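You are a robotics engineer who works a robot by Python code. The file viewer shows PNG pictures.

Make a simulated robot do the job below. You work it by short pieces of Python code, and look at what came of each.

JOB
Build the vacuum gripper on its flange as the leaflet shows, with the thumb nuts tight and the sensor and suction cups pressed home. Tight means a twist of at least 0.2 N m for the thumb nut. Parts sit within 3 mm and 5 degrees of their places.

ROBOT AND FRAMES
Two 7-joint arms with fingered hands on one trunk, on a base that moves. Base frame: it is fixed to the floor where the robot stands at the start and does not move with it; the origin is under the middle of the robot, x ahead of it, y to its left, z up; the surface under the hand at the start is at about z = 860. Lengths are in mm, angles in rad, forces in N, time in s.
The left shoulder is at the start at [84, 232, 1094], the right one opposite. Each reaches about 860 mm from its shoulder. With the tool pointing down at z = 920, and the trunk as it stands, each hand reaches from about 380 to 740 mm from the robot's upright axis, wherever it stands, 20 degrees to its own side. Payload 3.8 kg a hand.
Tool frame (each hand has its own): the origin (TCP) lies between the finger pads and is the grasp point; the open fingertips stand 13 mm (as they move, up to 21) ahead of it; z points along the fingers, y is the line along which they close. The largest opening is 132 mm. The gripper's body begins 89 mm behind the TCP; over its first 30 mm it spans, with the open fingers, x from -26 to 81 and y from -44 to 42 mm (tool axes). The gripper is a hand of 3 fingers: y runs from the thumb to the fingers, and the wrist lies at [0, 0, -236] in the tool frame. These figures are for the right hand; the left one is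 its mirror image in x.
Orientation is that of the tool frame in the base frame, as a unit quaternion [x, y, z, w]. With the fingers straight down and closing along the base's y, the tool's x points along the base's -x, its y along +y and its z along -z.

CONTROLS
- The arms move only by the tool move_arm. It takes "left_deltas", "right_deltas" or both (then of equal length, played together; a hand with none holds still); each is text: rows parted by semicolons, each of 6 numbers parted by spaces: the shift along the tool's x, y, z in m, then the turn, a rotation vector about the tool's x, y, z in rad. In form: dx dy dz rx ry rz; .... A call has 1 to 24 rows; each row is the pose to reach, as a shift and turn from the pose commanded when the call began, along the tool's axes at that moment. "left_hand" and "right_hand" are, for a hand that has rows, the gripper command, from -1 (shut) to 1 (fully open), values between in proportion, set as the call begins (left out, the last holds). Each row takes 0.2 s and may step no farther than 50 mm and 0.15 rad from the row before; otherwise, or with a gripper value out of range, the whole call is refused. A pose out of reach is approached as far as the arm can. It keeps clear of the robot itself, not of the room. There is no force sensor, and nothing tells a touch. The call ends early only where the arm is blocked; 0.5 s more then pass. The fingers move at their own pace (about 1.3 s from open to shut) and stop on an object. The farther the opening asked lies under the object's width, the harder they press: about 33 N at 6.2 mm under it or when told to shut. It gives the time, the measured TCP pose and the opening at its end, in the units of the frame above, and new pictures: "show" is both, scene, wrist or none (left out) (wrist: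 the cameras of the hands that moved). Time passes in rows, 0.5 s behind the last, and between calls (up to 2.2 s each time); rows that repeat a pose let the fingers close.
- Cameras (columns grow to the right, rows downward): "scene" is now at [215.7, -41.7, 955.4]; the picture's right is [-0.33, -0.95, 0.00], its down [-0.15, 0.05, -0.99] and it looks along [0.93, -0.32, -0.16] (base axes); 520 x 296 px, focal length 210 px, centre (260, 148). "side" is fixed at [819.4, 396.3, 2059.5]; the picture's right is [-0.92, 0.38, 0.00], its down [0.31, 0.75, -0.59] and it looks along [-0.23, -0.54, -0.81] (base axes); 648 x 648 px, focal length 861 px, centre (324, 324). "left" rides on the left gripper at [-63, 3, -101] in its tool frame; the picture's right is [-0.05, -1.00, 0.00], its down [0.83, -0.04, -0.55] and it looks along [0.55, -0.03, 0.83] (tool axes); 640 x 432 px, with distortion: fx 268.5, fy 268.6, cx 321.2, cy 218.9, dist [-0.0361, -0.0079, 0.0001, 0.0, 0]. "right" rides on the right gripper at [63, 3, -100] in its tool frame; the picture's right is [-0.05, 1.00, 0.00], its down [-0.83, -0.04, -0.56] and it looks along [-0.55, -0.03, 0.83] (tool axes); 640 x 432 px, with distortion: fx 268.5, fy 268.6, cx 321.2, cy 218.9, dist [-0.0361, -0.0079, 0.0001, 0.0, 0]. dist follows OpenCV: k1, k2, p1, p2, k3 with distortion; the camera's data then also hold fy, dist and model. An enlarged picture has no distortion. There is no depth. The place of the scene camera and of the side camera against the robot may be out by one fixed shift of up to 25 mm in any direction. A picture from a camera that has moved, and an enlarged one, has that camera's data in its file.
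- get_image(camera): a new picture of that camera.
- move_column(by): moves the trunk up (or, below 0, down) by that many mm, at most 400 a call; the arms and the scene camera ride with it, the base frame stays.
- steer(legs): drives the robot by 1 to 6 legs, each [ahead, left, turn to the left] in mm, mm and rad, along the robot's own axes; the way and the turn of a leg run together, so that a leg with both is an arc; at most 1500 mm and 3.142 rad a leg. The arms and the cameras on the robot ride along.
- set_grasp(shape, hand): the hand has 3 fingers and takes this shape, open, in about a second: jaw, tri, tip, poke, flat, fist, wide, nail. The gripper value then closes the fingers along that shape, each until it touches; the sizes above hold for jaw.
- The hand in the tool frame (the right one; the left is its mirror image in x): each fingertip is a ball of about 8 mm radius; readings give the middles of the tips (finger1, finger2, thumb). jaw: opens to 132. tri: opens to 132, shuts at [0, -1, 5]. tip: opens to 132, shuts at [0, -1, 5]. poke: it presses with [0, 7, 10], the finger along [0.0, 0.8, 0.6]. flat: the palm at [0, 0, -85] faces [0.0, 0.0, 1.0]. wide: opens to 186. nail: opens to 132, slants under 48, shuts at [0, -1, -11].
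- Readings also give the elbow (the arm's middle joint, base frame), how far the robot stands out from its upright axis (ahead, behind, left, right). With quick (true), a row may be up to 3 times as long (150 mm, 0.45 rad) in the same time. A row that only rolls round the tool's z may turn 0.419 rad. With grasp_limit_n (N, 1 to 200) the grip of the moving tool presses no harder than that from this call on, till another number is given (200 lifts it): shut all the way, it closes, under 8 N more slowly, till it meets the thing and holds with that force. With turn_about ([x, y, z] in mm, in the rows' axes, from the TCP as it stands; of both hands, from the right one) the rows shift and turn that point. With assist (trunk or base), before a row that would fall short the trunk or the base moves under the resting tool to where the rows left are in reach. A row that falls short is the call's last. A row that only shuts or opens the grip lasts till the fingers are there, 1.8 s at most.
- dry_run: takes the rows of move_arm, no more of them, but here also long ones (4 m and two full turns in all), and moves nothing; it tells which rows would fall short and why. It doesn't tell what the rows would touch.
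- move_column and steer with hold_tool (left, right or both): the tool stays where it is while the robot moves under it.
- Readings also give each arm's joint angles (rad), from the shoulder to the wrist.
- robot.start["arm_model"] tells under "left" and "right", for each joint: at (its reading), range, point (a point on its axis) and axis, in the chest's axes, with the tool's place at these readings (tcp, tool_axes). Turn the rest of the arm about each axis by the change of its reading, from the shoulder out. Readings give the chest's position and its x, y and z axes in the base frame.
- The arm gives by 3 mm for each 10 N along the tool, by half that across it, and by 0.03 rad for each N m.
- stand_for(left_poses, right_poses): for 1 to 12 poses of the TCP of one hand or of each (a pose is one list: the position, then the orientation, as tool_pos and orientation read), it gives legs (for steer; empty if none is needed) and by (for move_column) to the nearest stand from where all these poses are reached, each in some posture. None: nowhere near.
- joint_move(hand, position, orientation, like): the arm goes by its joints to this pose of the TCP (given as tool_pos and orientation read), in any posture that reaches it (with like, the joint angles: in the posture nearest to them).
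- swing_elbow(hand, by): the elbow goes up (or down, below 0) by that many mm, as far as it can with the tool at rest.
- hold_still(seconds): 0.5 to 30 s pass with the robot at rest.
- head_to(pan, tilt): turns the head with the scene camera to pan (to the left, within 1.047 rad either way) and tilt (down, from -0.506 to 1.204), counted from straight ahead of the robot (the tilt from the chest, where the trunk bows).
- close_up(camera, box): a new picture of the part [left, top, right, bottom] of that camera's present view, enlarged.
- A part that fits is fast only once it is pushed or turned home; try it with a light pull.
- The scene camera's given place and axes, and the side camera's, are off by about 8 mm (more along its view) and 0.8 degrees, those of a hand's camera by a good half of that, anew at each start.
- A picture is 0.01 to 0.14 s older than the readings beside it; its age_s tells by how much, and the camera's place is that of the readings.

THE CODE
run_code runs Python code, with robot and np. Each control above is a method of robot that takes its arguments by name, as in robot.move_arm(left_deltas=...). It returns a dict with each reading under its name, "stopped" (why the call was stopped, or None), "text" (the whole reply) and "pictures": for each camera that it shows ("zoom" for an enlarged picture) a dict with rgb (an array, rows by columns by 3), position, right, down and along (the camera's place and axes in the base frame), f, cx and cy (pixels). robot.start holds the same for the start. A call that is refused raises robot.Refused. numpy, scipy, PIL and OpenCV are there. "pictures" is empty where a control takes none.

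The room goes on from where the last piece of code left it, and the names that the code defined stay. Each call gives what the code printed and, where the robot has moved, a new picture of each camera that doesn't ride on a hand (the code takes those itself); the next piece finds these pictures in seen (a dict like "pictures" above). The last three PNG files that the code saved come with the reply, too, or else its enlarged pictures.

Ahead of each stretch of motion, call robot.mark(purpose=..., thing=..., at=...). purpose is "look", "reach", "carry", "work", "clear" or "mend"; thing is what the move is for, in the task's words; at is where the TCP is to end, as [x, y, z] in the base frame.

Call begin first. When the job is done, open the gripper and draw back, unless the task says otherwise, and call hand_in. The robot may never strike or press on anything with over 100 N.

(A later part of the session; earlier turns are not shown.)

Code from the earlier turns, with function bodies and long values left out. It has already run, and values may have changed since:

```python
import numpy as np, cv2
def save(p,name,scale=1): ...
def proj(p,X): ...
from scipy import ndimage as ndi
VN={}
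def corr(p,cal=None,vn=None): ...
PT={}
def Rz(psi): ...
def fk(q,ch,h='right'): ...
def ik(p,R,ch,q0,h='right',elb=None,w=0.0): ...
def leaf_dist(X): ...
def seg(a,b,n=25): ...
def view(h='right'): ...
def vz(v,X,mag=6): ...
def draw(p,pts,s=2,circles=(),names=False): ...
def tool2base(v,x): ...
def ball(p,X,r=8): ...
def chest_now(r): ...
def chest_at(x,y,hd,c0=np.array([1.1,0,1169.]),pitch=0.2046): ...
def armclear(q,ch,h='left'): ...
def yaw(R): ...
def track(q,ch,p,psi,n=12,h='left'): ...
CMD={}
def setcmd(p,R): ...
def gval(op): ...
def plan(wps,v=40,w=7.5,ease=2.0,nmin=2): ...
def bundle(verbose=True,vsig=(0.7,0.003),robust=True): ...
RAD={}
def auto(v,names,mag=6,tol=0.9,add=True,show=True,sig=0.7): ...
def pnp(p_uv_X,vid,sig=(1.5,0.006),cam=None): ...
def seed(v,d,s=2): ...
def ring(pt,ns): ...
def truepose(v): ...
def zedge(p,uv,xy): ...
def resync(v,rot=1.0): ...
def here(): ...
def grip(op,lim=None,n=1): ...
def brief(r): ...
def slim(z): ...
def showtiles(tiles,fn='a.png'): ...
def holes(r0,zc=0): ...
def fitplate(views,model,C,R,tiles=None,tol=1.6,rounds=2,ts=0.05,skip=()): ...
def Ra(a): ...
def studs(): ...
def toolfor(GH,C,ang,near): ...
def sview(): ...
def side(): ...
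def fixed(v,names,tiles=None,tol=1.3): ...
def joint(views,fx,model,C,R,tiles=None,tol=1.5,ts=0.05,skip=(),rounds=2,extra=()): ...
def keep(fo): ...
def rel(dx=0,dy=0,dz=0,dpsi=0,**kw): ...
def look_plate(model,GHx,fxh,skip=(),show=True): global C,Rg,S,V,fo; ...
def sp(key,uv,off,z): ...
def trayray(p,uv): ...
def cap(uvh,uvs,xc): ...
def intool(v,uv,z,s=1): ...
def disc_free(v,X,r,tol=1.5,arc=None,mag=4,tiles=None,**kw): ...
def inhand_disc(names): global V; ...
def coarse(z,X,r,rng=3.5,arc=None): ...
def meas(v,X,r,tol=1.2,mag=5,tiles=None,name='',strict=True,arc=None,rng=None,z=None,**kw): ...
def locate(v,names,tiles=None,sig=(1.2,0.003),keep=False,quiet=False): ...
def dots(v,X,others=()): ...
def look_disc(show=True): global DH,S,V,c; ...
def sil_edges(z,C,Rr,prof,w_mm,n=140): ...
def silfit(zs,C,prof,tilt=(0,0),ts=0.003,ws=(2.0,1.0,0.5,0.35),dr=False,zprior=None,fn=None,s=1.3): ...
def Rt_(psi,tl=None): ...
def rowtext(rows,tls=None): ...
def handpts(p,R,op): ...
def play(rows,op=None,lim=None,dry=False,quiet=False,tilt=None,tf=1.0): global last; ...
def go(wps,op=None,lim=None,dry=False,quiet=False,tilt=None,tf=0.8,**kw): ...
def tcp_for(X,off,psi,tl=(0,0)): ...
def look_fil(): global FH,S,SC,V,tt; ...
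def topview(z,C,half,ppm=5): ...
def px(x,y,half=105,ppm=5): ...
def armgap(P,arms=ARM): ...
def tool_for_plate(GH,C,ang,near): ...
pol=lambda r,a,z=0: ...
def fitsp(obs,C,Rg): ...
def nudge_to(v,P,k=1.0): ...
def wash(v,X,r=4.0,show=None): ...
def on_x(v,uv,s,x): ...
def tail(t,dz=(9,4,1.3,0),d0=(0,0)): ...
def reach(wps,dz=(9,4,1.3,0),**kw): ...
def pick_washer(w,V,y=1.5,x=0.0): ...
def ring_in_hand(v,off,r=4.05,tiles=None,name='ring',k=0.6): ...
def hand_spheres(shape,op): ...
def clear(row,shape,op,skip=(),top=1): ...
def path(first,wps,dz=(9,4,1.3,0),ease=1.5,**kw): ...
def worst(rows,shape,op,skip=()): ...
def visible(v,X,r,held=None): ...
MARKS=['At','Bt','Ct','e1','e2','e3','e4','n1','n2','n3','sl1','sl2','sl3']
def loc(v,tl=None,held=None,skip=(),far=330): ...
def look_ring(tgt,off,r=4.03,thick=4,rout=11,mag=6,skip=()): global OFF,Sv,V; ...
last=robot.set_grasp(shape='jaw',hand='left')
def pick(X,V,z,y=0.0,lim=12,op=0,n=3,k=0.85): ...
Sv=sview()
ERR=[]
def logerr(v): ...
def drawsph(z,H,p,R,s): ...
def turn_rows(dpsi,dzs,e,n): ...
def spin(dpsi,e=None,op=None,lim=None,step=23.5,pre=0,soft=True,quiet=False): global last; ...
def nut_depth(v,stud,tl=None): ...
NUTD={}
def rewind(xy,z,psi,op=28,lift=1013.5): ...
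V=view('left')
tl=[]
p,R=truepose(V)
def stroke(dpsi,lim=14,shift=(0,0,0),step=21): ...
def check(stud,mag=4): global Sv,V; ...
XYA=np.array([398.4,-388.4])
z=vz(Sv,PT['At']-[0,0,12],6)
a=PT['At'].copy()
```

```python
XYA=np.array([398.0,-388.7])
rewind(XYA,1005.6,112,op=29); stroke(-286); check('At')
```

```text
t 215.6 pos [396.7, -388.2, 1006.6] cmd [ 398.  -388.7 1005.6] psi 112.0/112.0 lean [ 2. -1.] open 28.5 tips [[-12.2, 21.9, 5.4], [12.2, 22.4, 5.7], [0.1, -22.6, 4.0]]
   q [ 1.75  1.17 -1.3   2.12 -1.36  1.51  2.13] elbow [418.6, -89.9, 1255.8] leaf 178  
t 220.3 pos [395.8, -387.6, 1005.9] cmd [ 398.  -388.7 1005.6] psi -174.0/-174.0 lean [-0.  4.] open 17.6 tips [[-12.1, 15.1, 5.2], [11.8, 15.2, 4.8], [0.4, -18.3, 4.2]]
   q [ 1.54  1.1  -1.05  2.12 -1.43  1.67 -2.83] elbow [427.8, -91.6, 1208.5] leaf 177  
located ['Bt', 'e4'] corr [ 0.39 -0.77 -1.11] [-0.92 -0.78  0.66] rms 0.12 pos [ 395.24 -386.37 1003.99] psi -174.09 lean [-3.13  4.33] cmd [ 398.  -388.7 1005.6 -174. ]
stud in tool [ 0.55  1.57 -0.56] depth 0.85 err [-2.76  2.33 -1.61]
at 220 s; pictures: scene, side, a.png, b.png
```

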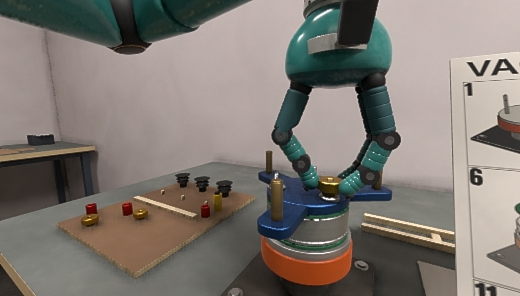

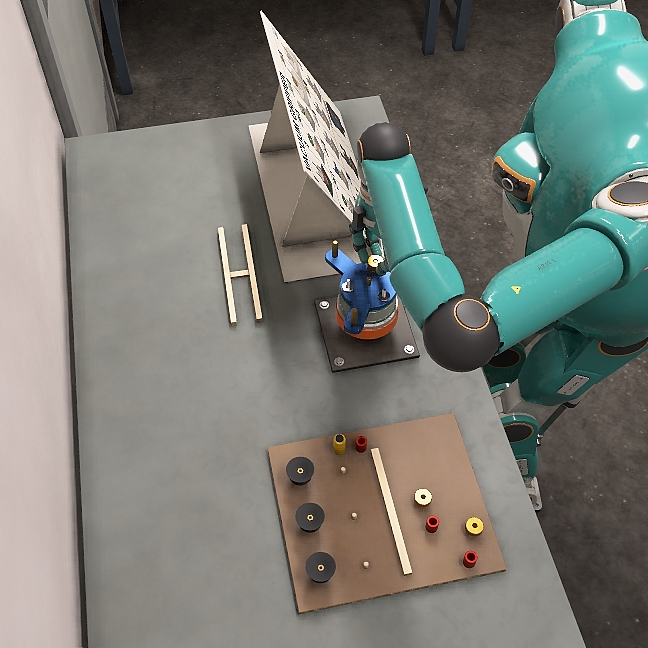

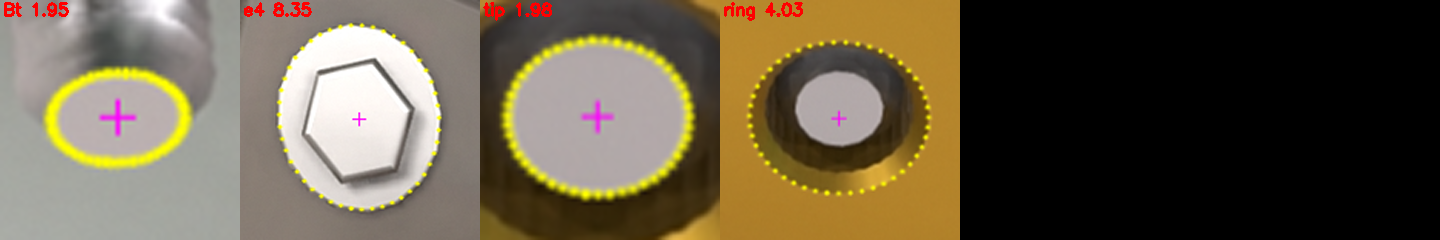

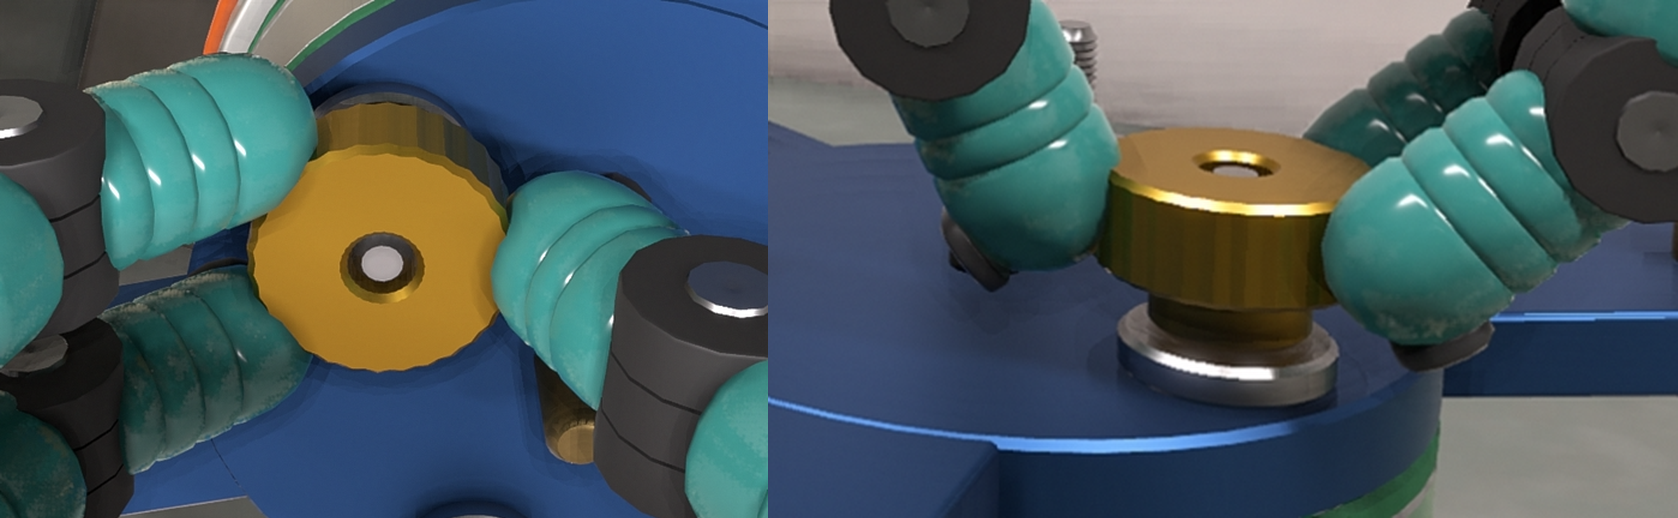

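```python
def knurl(v,stud):
    """phase of the nut's knurl (deg, in the base frame) from the outline of its top face"""
    X=PT[stud]+[0,0,NUTD[stud]]; z=vz(v,X,4); m=meas(v,X,4.02,strict=False,rng=1.0,z=z); X=m['C']; q=corr(z)
    A=np.radians(np.arange(0,360,0.5)); s=np.linspace(11.3,12.9,41)
    P=X+np.stack([np.outer(np.cos(A),s),np.outer(np.sin(A),s),np.zeros((len(A),len(s)))],-1)
    w_=(proj(q,P.reshape(-1,3)).reshape(len(A),len(s),2)-0.5).astype(np.float32)
    return cv2.remap(z['rgb'],w_[...,0],w_[...,1],cv2.INTER_CUBIC).transpose(1,0,2)
K=[knurl(V,'At')]
rewind(XYA,1005.6,112,op=29); 
V=view('left'); loc(V,None,[1.3,1.5,6,16]); K.append(knurl(V,'At'))
stroke(-120,lim=28,step=16); check('At'); K.append(knurl(V,'At'))
save(np.vstack(K),'c.png',2.5)
```

```text
t 224.9 pos [397.9, -388.2, 1006.6] cmd [ 398.  -388.7 1005.6] psi 111.9/112.0 lean [ 2. -1.] open 28.1 tips [[-11.7, 22.8, 4.5], [11.8, 22.2, 5.0], [-0.6, -23.2, 4.2]]
   q [ 1.76  1.17 -1.33  2.12 -1.36  1.49  2.12] elbow [419.8, -89.4, 1258.6] leaf 178  
located ['Bt', 'Ct'] corr [ 0.75 -0.21 -0.08] [ 0.34  0.42 -2.09] rms 0.15 pos [ 397.69 -386.37 1005.41] psi 111.74 lean [1.13 0.85] cmd [ 398.  -388.7 1005.6  112. ]
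t 228.5 pos [394.9, -389.3, 1005.1] cmd [ 398.  -388.7 1005.6] psi -8.3/-8.0 lean [-8.  1.] open 17.4 tips [[-12.2, 15.4, 4.7], [12.7, 14.6, 5.0], [0.4, -16.9, 3.9]]
   q [ 1.67  1.14 -1.21  2.11 -1.39  1.56  0.04] elbow [420.9, -91.6, 1241.2] leaf 176  
located ['Bt', 'e1'] corr [-0.75 -0.4  -0.01] [ 0.41 -1.64  0.79] rms 0.12 pos [ 396.65 -390.39 1004.69] psi -8.36 lean [-6.67  0.06] cmd [ 398.  -388.7 1005.6   -8. ]
stud in tool [1.06 2.39 0.14] depth 0.53 err [-1.35 -1.69 -0.91]
at 229 s; pictures: scene, side, a.png, b.png, c.png
```

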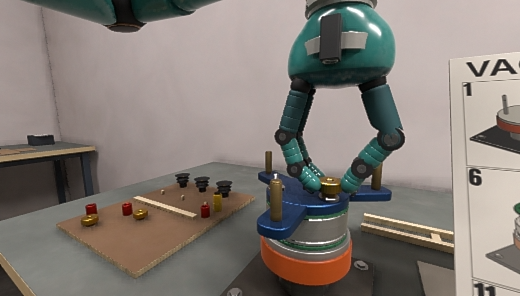

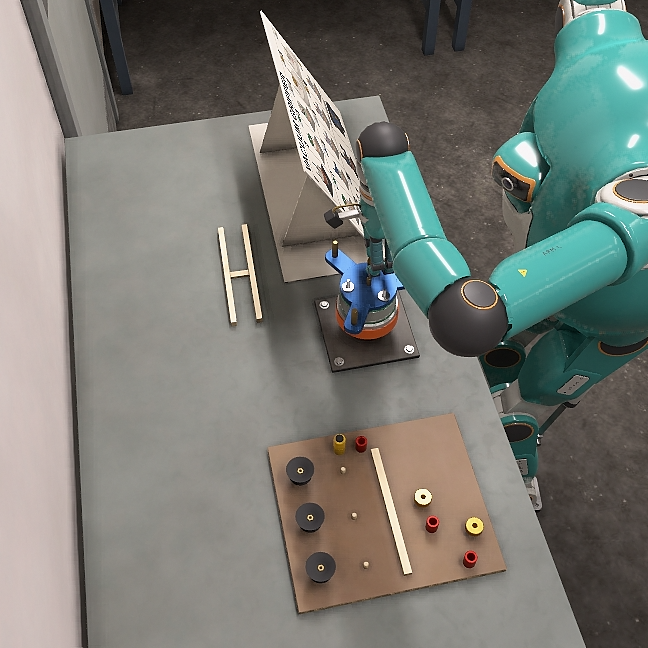

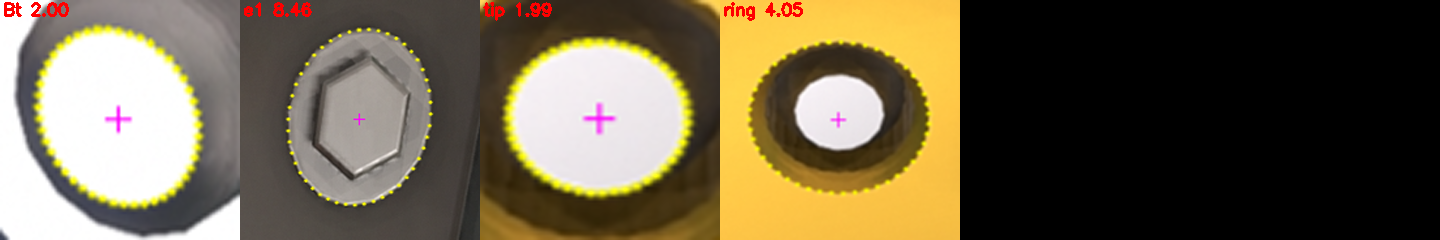

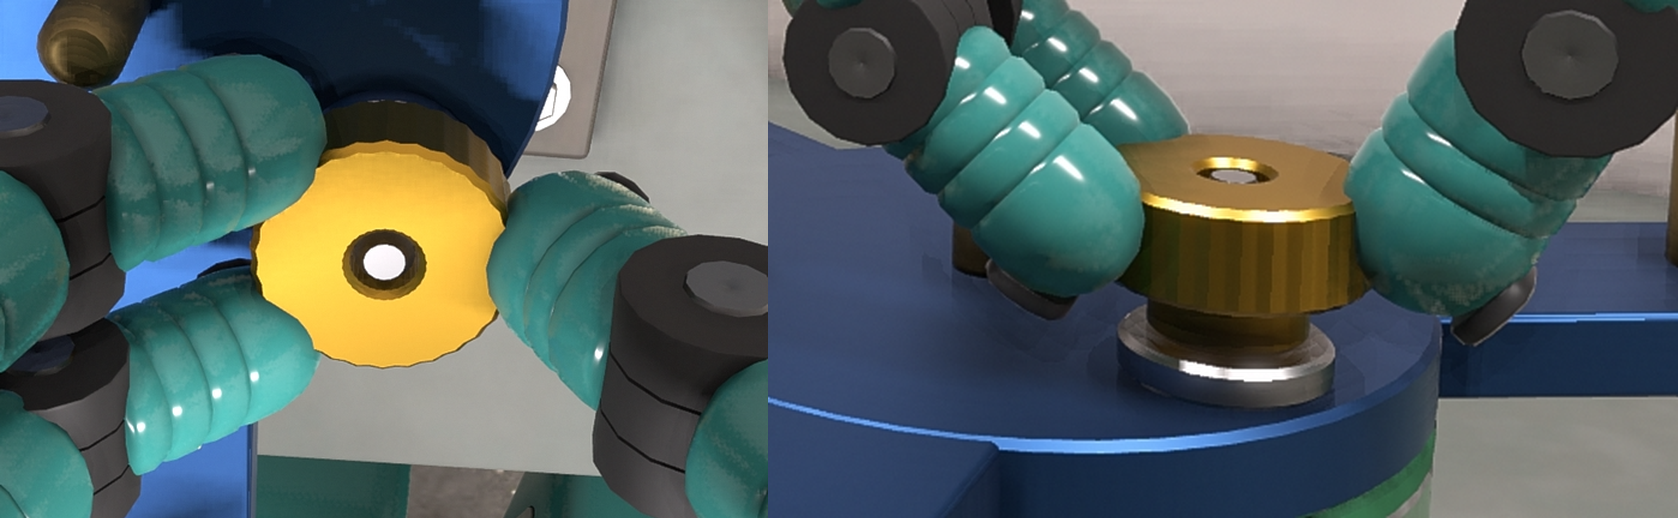

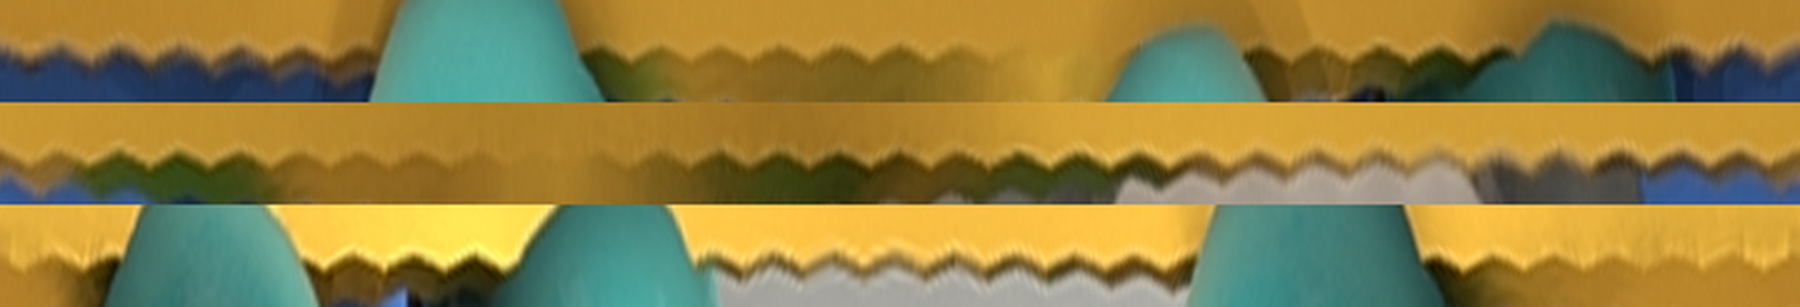

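```python
def phase(k,psi):
    """angle of a groove of the knurl, mod 12 deg, from the far side of the rim"""
    g=np.linalg.norm(np.diff(ndi.gaussian_filter(k.astype(float),(1,1,0)),axis=0),axis=2)
    A=np.arange(0,360,0.5); rel_=(A-psi-180+180)%360-180
    ok=(rel_>-35)&(rel_<55); im=k.astype(float); top=im[5:10].mean(0)
    dev=np.linalg.norm(im-top,axis=2); thr=np.maximum(18,0.25*dev[30:].mean(0))
    edge=np.array([np.interp(thr[j],np.maximum.accumulate(dev[10:,j]),np.arange(10,41)) for j in range(len(A))])
    e=edge[ok]; a=A[ok]; Mx=np.c_[np.cos(np.radians(30*a)),np.sin(np.radians(30*a)),np.ones(len(a)),rel_[ok]/50,(rel_[ok]/50)**2]
    c_=np.linalg.lstsq(Mx,e,rcond=None)[0]; return (np.degrees(np.arctan2(-c_[1],-c_[0]))/30)%12,np.hypot(*c_[:2])
print([phase(k,ps) for k,ps in zip(K,(-174,112,-8))])
def tw(stud):
    k=knurl(V,stud); K.append(k); ph=phase(k,CMD['psi']); print('knurl %.1f (amp %.1f)'%ph,'hand lag %.2f'%((yaw(truepose(V)[1])-CMD['psi']+180)%360-180)); save(np.vstack(K[-5:]),'c.png',2.5)
h=here(); play([h+[0,0,0,-a] for a in(8,19,30)]); check('At'); tw('At')
```

```text
[(np.float64(11.710976893042368), np.float64(2.3965889255358497)), (np.float64(11.739408099075968), np.float64(2.3526865963415244)), (np.float64(10.809432848469903), np.float64(2.0613938406686816))]
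t 229.5 pos [395.3, -389.5, 1005.8] cmd [ 398.  -388.7 1005.6] psi -38.3/-38.0 lean [-3.  3.] open 17.4 tips [[-12.2, 15.4, 4.7], [12.7, 14.6, 5.0], [0.4, -16.9, 3.9]]
   q [ 1.66  1.14 -1.2   2.12 -1.39  1.58 -0.48] elbow [424.8, -93.0, 1235.5] leaf 177  
located ['Bt', 'e2', 'e4'] corr [-0.06  0.77  0.01] [ 0.8  -1.05  2.85] rms 0.23 pos [ 395.18 -390.24 1004.45] psi -38.14 lean [-4.86  2.39] cmd [ 398.  -388.7 1005.6  -38. ]
stud in tool [ 0.86  2.34 -0.09] depth 0.45 err [-2.82 -1.54 -1.15]
knurl 5.2 (amp 2.2) hand lag -0.14
at 229 s; pictures: scene, side, a.png, b.png, c.png
```

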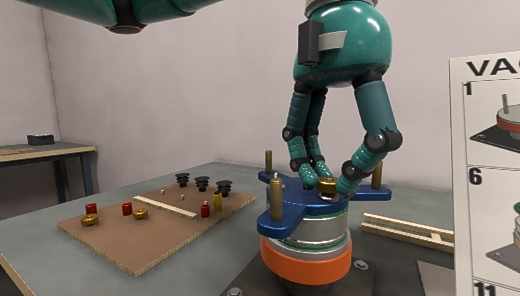

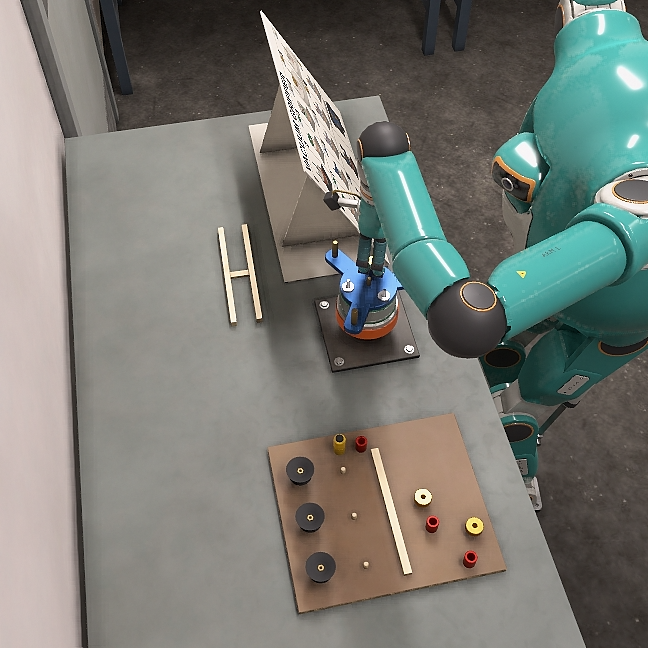

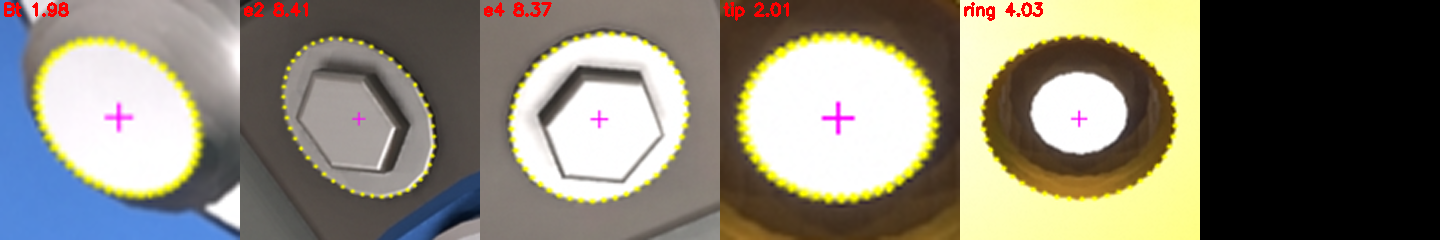

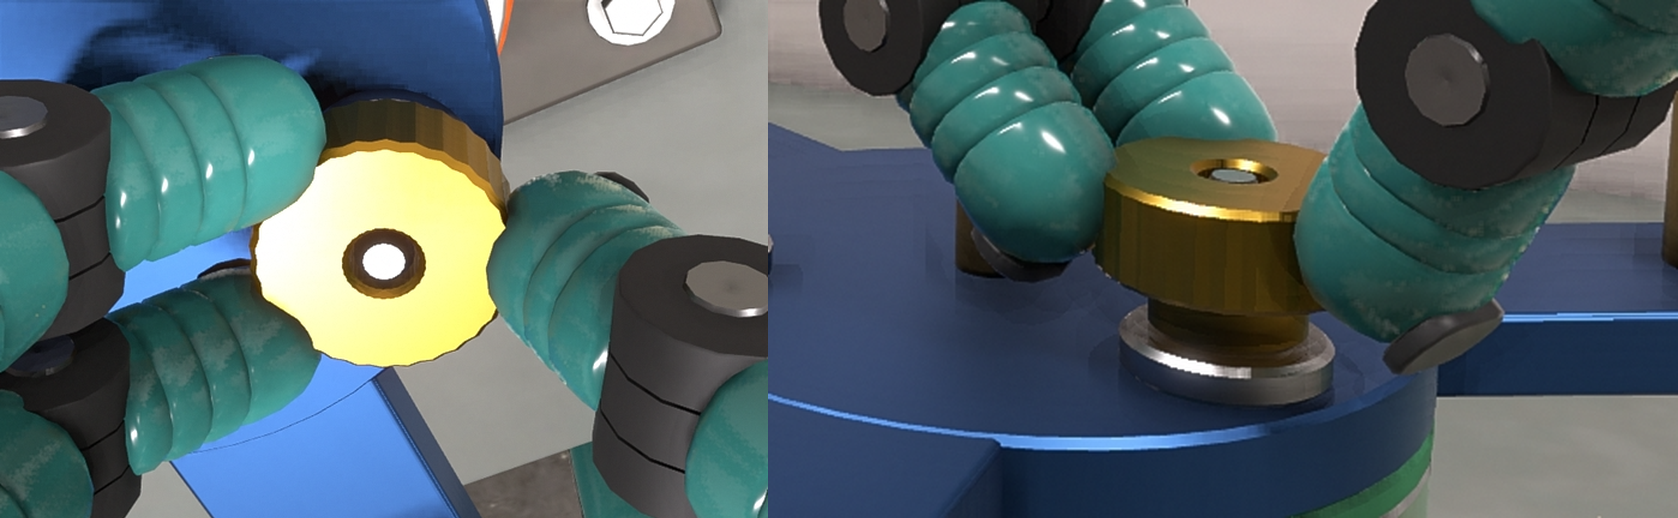

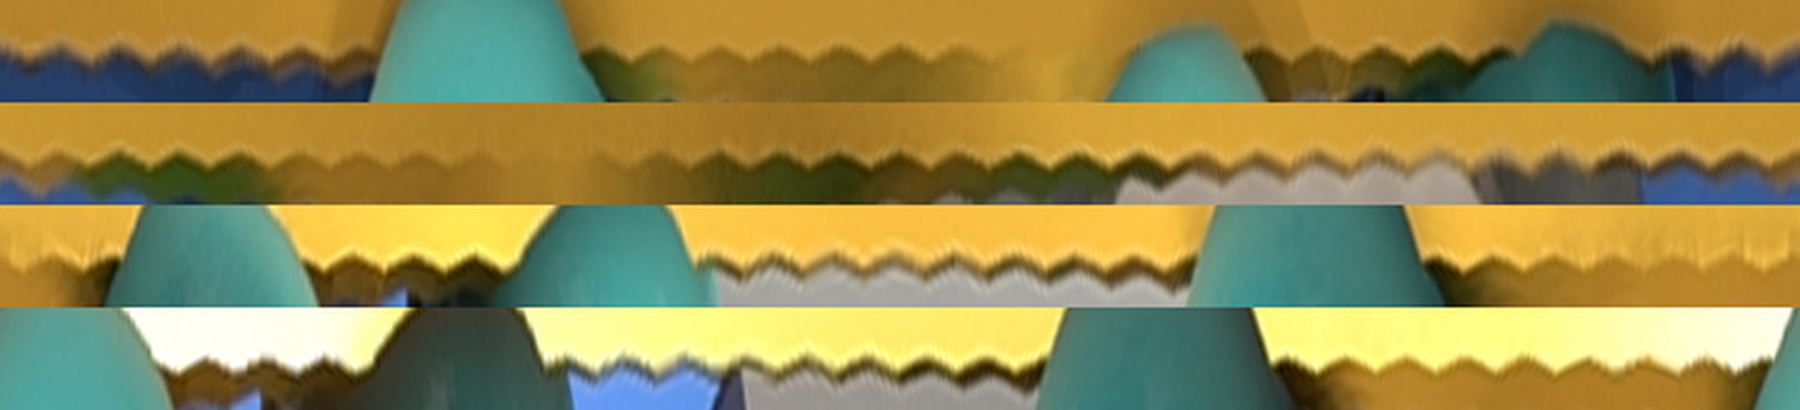

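```python
h=here(); play([h+[0,0,0,-a] for a in(9,22,35,46,54)]); check('At'); tw('At')
```

```text
t 230.8 pos [394.0, -388.9, 1004.9] cmd [ 398.  -388.7 1005.6] psi -92.3/-92.0 lean [-7.  7.] open 17.4 tips [[-12.2, 15.4, 4.7], [12.7, 14.6, 5.0], [0.4, -16.9, 3.9]]
   q [ 1.62  1.13 -1.15  2.12 -1.4   1.61 -1.42] elbow [425.8, -91.9, 1226.7] leaf 177  
located ['Ct', 'e4'] corr [ 0.33  0.55 -0.58] [ 0.6  -0.77  0.06] rms 0.09 pos [ 393.78 -388.83 1004.38] psi -92.42 lean [-5.69  6.56] cmd [ 398.  -388.7 1005.6  -92. ]
stud in tool [ 1.05  2.12 -0.17] depth 0.33 err [-4.22 -0.13 -1.22]
knurl 11.8 (amp 2.1) hand lag -0.42
at 231 s; pictures: scene, side, a.png, b.png, c.png
```

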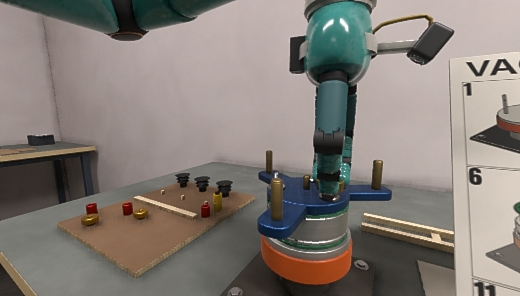

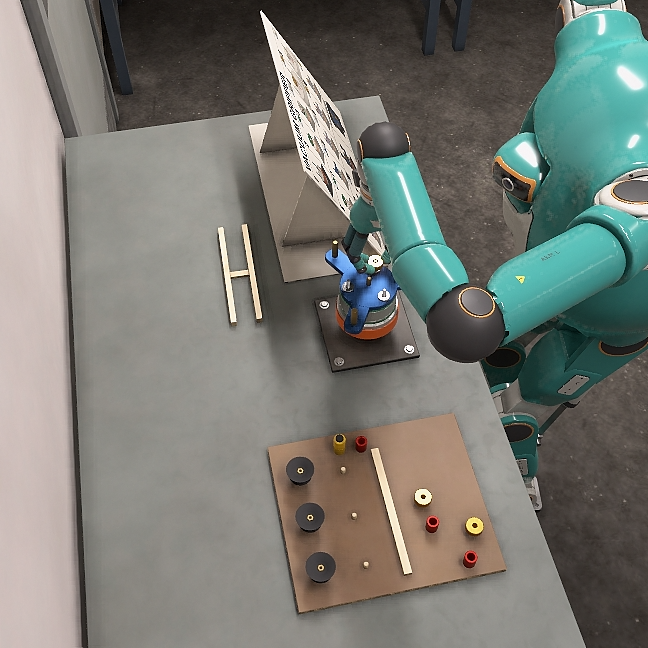

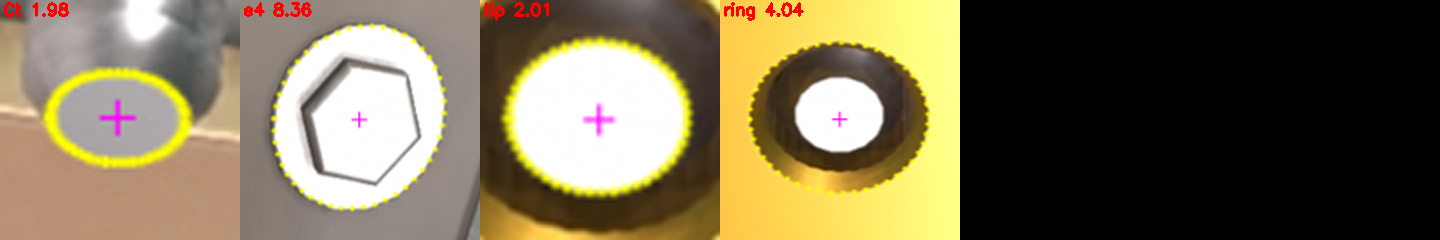

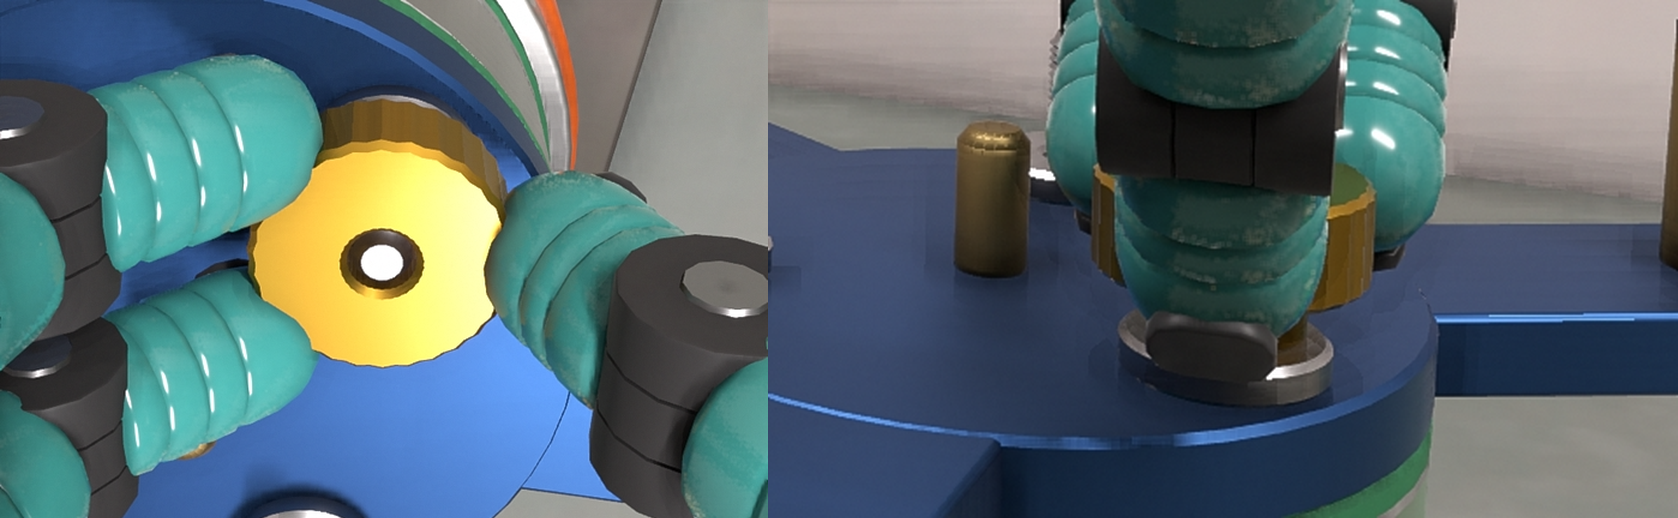

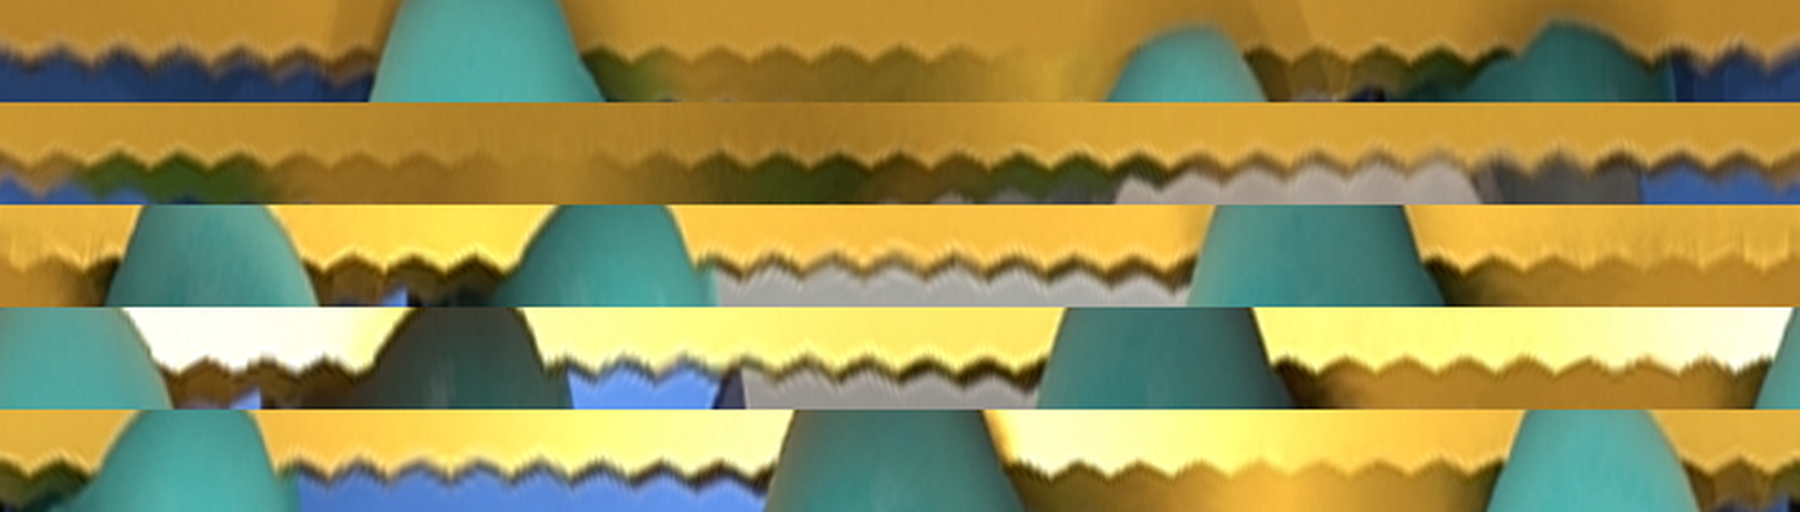

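```python
h=here(); play([h+[0,0,0,-a] for a in(9,23,37,51,65,78)]); check('At'); tw('At')
```

```text
t 232.5 pos [397.1, -387.1, 1005.7] cmd [ 398.  -388.7 1005.6] psi -170.1/-170.0 lean [0. 0.] open 17.5 tips [[-12.2, 15.8, 4.6], [12.3, 14.1, 3.6], [0.4, -16.9, 3.9]]
   q [ 1.56  1.12 -1.07  2.12 -1.43  1.66 -2.77] elbow [426.4, -89.7, 1209.8] leaf 178  
located ['Bt', 'e4'] corr [ 0.86  0.42 -0.53] [-0.45 -1.12  0.76] rms 0.11 pos [ 395.98 -385.68 1004.08] psi -170.13 lean [1.5  0.29] cmd [ 398.  -388.7 1005.6 -170. ]
stud in tool [-0.4   2.16 -0.47] depth 0.20 err [-2.02  3.02 -1.52]
knurl 6.1 (amp 3.0) hand lag -0.13
at 232 s; pictures: scene, side, a.png, b.png, c.png
```

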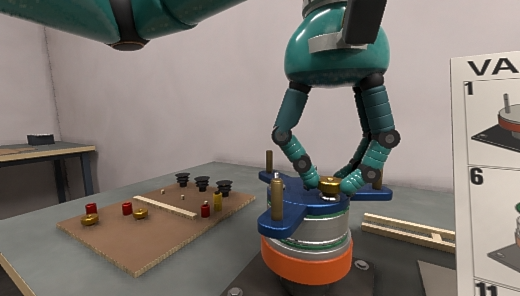

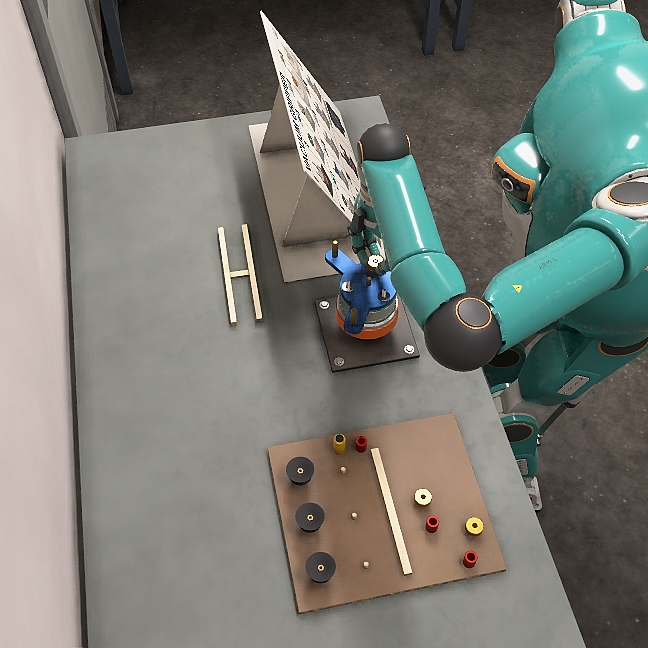

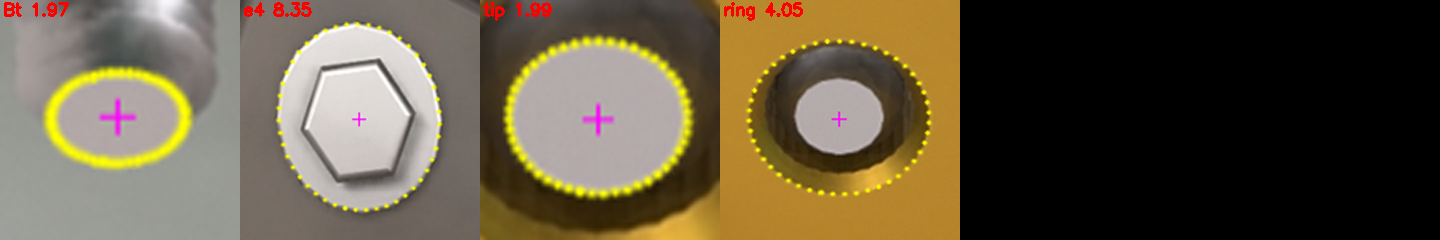

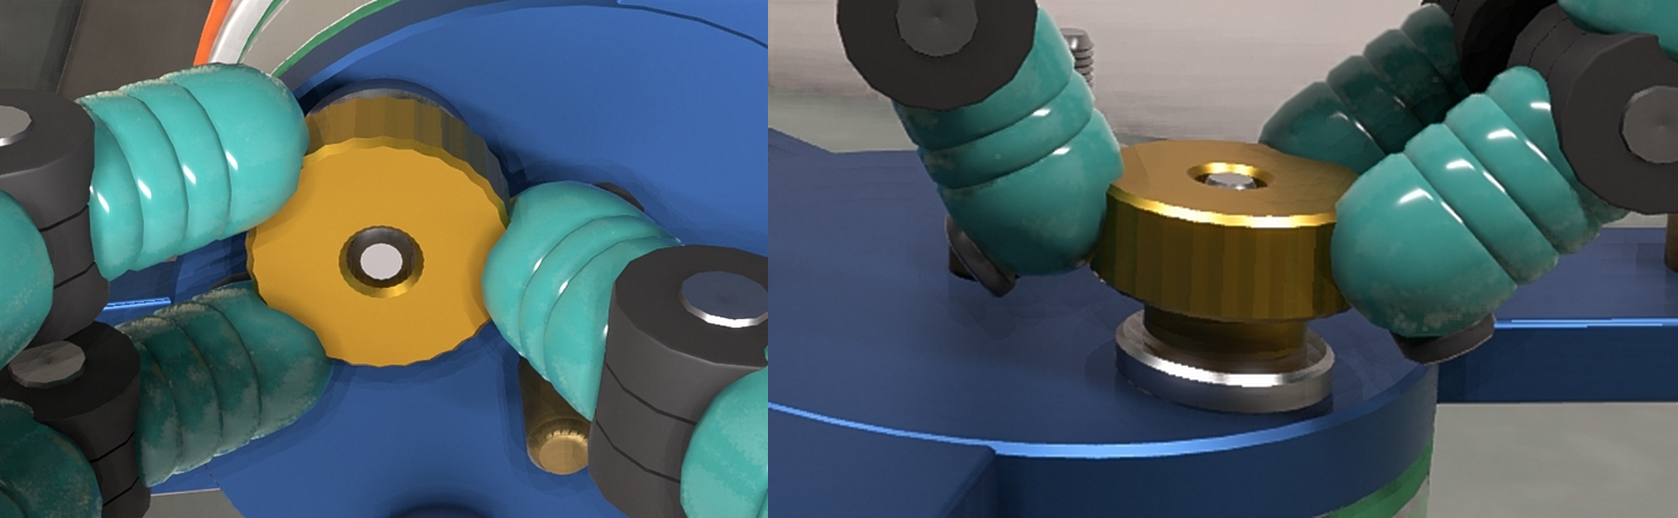

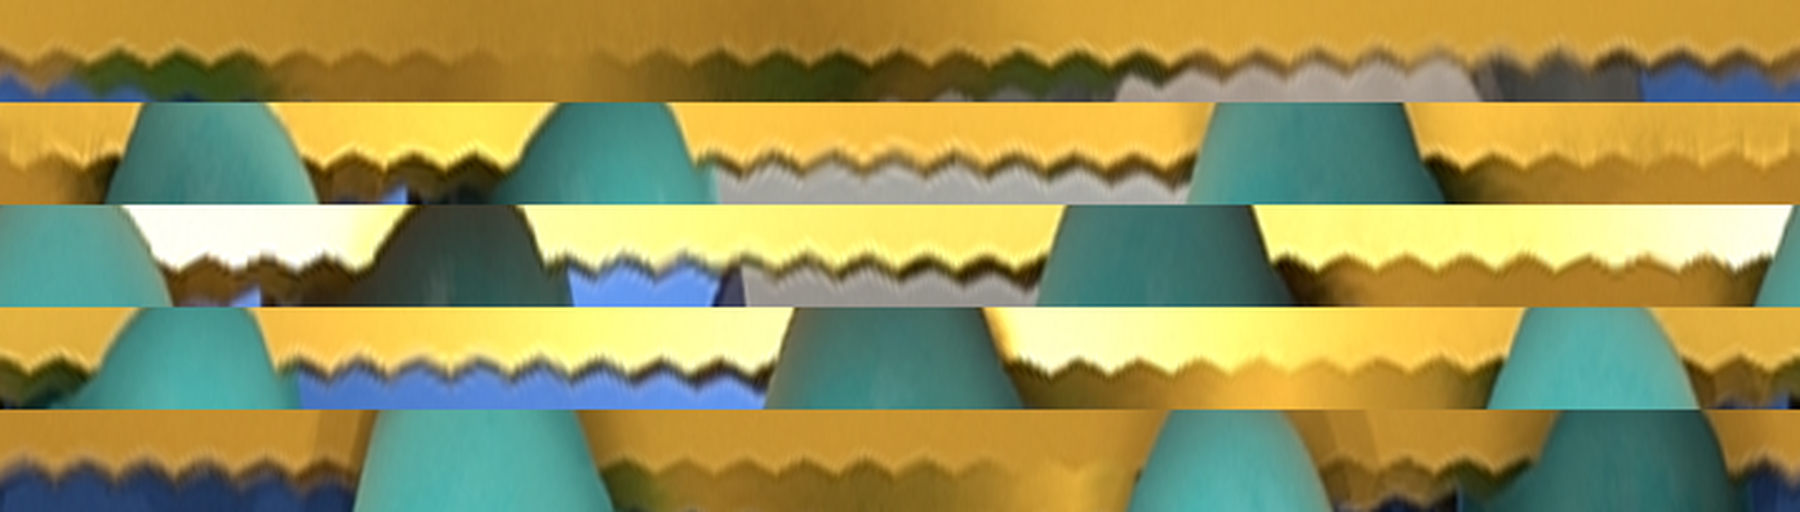

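```python
h=here(); play([h+[0,0,0,-a] for a in(3.5,7)]); check('At'); tw('At')
```

```text
t 233.2 pos [397.4, -387.3, 1005.9] cmd [ 398.  -388.7 1005.6] psi -176.8/-177.0 lean [-0.  2.] open 17.5 tips [[-12.2, 15.8, 4.6], [12.3, 14.1, 3.6], [0.4, -16.9, 3.9]]
   q [ 1.56  1.11 -1.07  2.12 -1.43  1.67 -2.88] elbow [429.5, -92.2, 1209.1] leaf 177  
located ['Bt', 'e4'] corr [ 1.16 -0.04  0.64] [-1.34 -1.    1.19] rms 0.14 pos [ 396.72 -385.56 1004.03] psi -176.77 lean [-1.13  3.58] cmd [ 398.  -388.7 1005.6 -177. ]
stud in tool [-0.9   2.26 -0.52] depth 0.18 err [-1.28  3.14 -1.57]
knurl 11.6 (amp 3.5) hand lag 0.23
at 233 s; pictures: scene, side, a.png, b.png, c.png
```

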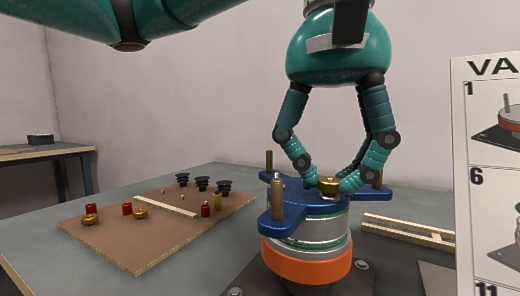

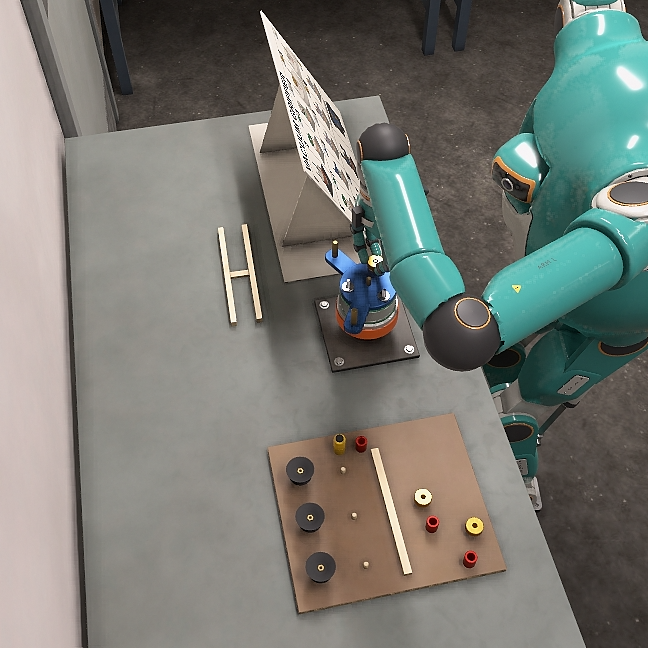

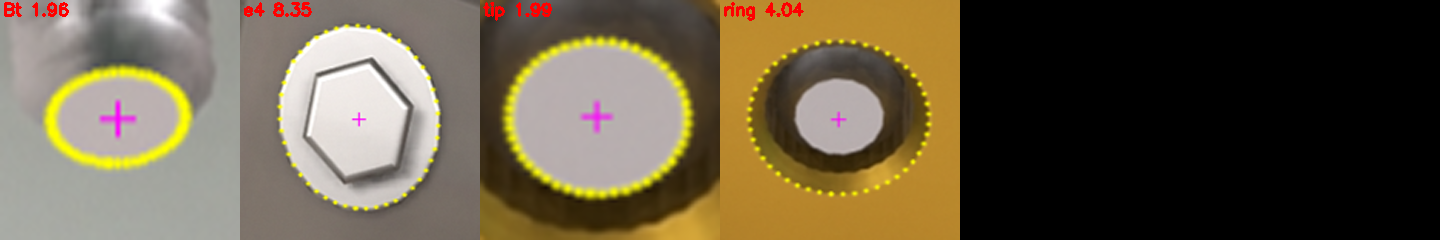

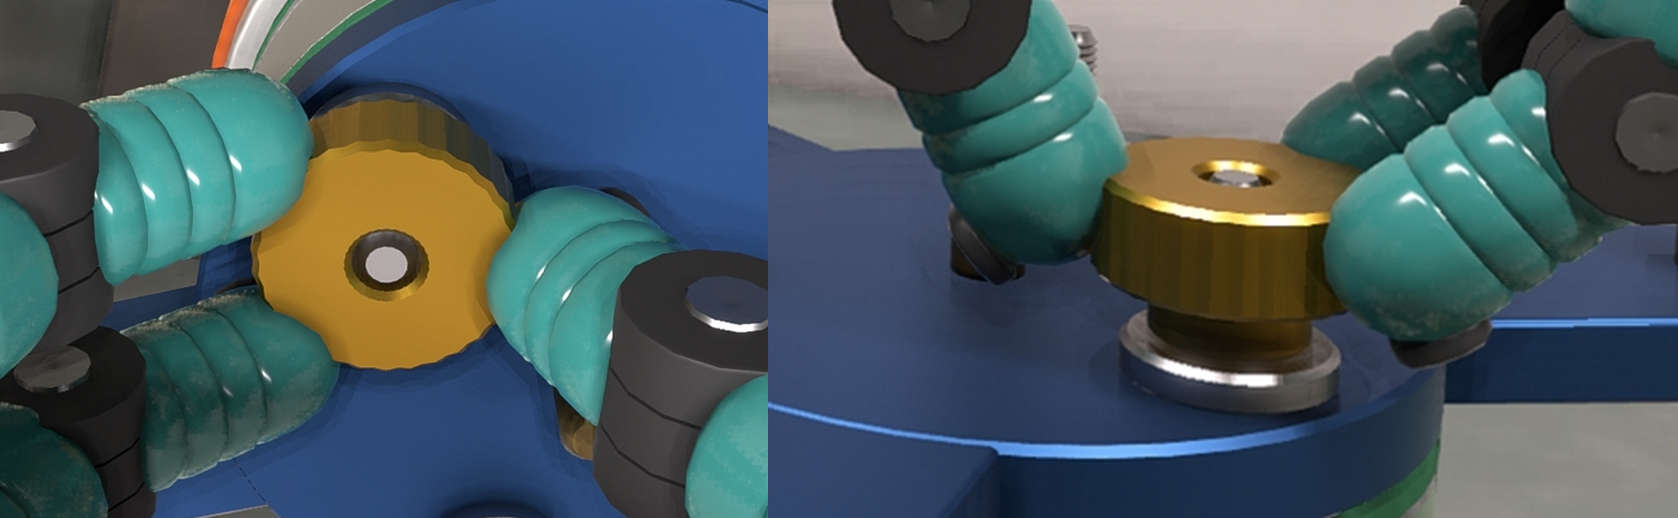

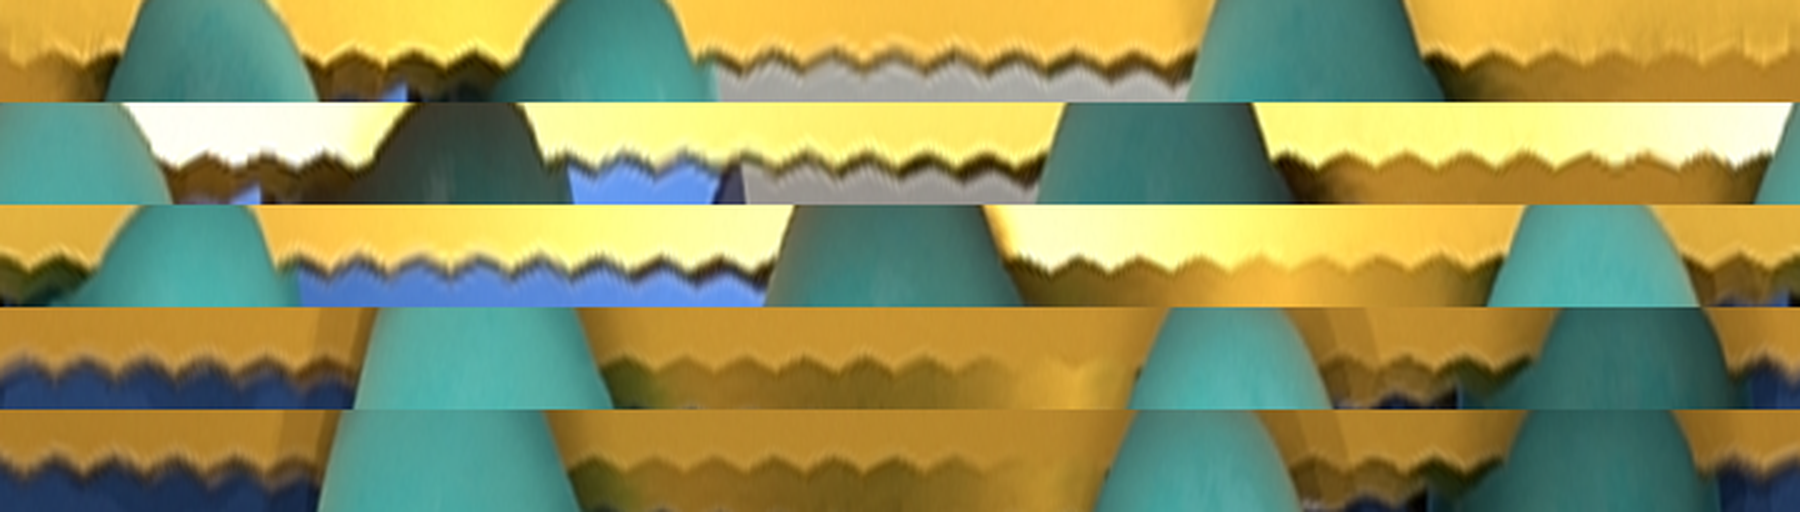

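```python
def precise_yaw(v,stud,n=3):
    out=[]
    for i in range(n):
        vv=view('left'); VN[vv['vid']]=VN[v['vid']].copy(); o=corr(vv)['position']
        names=[k for k in MARKS+['Pa','Pb','Pc'][:0] if np.linalg.norm(PT[k]-o)<330 and visible(vv,PT[k],RAD[k],[1.3,1.5,6,16])]+[stud]
        locate(vv,list(dict.fromkeys(names)),sig=(3,0.01),quiet=True); out.append(yaw(truepose(vv)[1]))
    return np.mean(out),np.std(out),names
y0=precise_yaw(V,'At',2); print(y0,last['left_joint angles'],last['left_orientation'])
grip(29,n=1); check('At'); tw('At')
y1=precise_yaw(V,'At',2); print(y1,last['left_joint angles'],last['left_orientation'],'spring back %.2f deg'%(y0[0]-y1[0]))
```

```text
(np.float64(-176.7396986867676), np.float64(0.0005125944931450022), ['Bt', 'e4', 'At']) [1.56, 1.112, -1.068, 2.117, -1.429, 1.665, -2.885] [1.0, 0.028, 0.0, -0.001]
t 234.6 pos [397.0, -388.9, 1007.5] cmd [ 398.  -388.7 1005.6] psi -177.1/-177.0 lean [-0.  2.] open 28.6 tips [[-11.9, 22.2, 5.1], [11.4, 20.9, 4.2], [0.2, -22.8, 3.5]]
   q [ 1.56  1.11 -1.07  2.12 -1.43  1.67 -2.89] elbow [426.2, -93.0, 1213.8] leaf 179  
located ['Bt', 'e4'] corr [ 1.28 -0.87  0.3 ] [-0.92 -1.02  0.56] rms 0.11 pos [ 395.56 -387.   1005.85] psi -177.13 lean [1.61 3.34] cmd [ 398.  -388.7 1005.6 -177. ]
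stud in tool [0.35 0.89 1.3 ] depth 0.17 err [-2.44  1.7   0.25]
knurl 11.1 (amp 2.3) hand lag -0.13
(np.float64(-177.14525261363457), np.float64(0.0005595930092709978), ['Bt', 'e4', 'At']) [1.564, 1.11, -1.066, 2.115, -1.426, 1.665, -2.887] [1.0, 0.025, 0.0, -0.001] spring back 0.41 deg
at 235 s; pictures: scene, side, a.png, b.png, c.png
```

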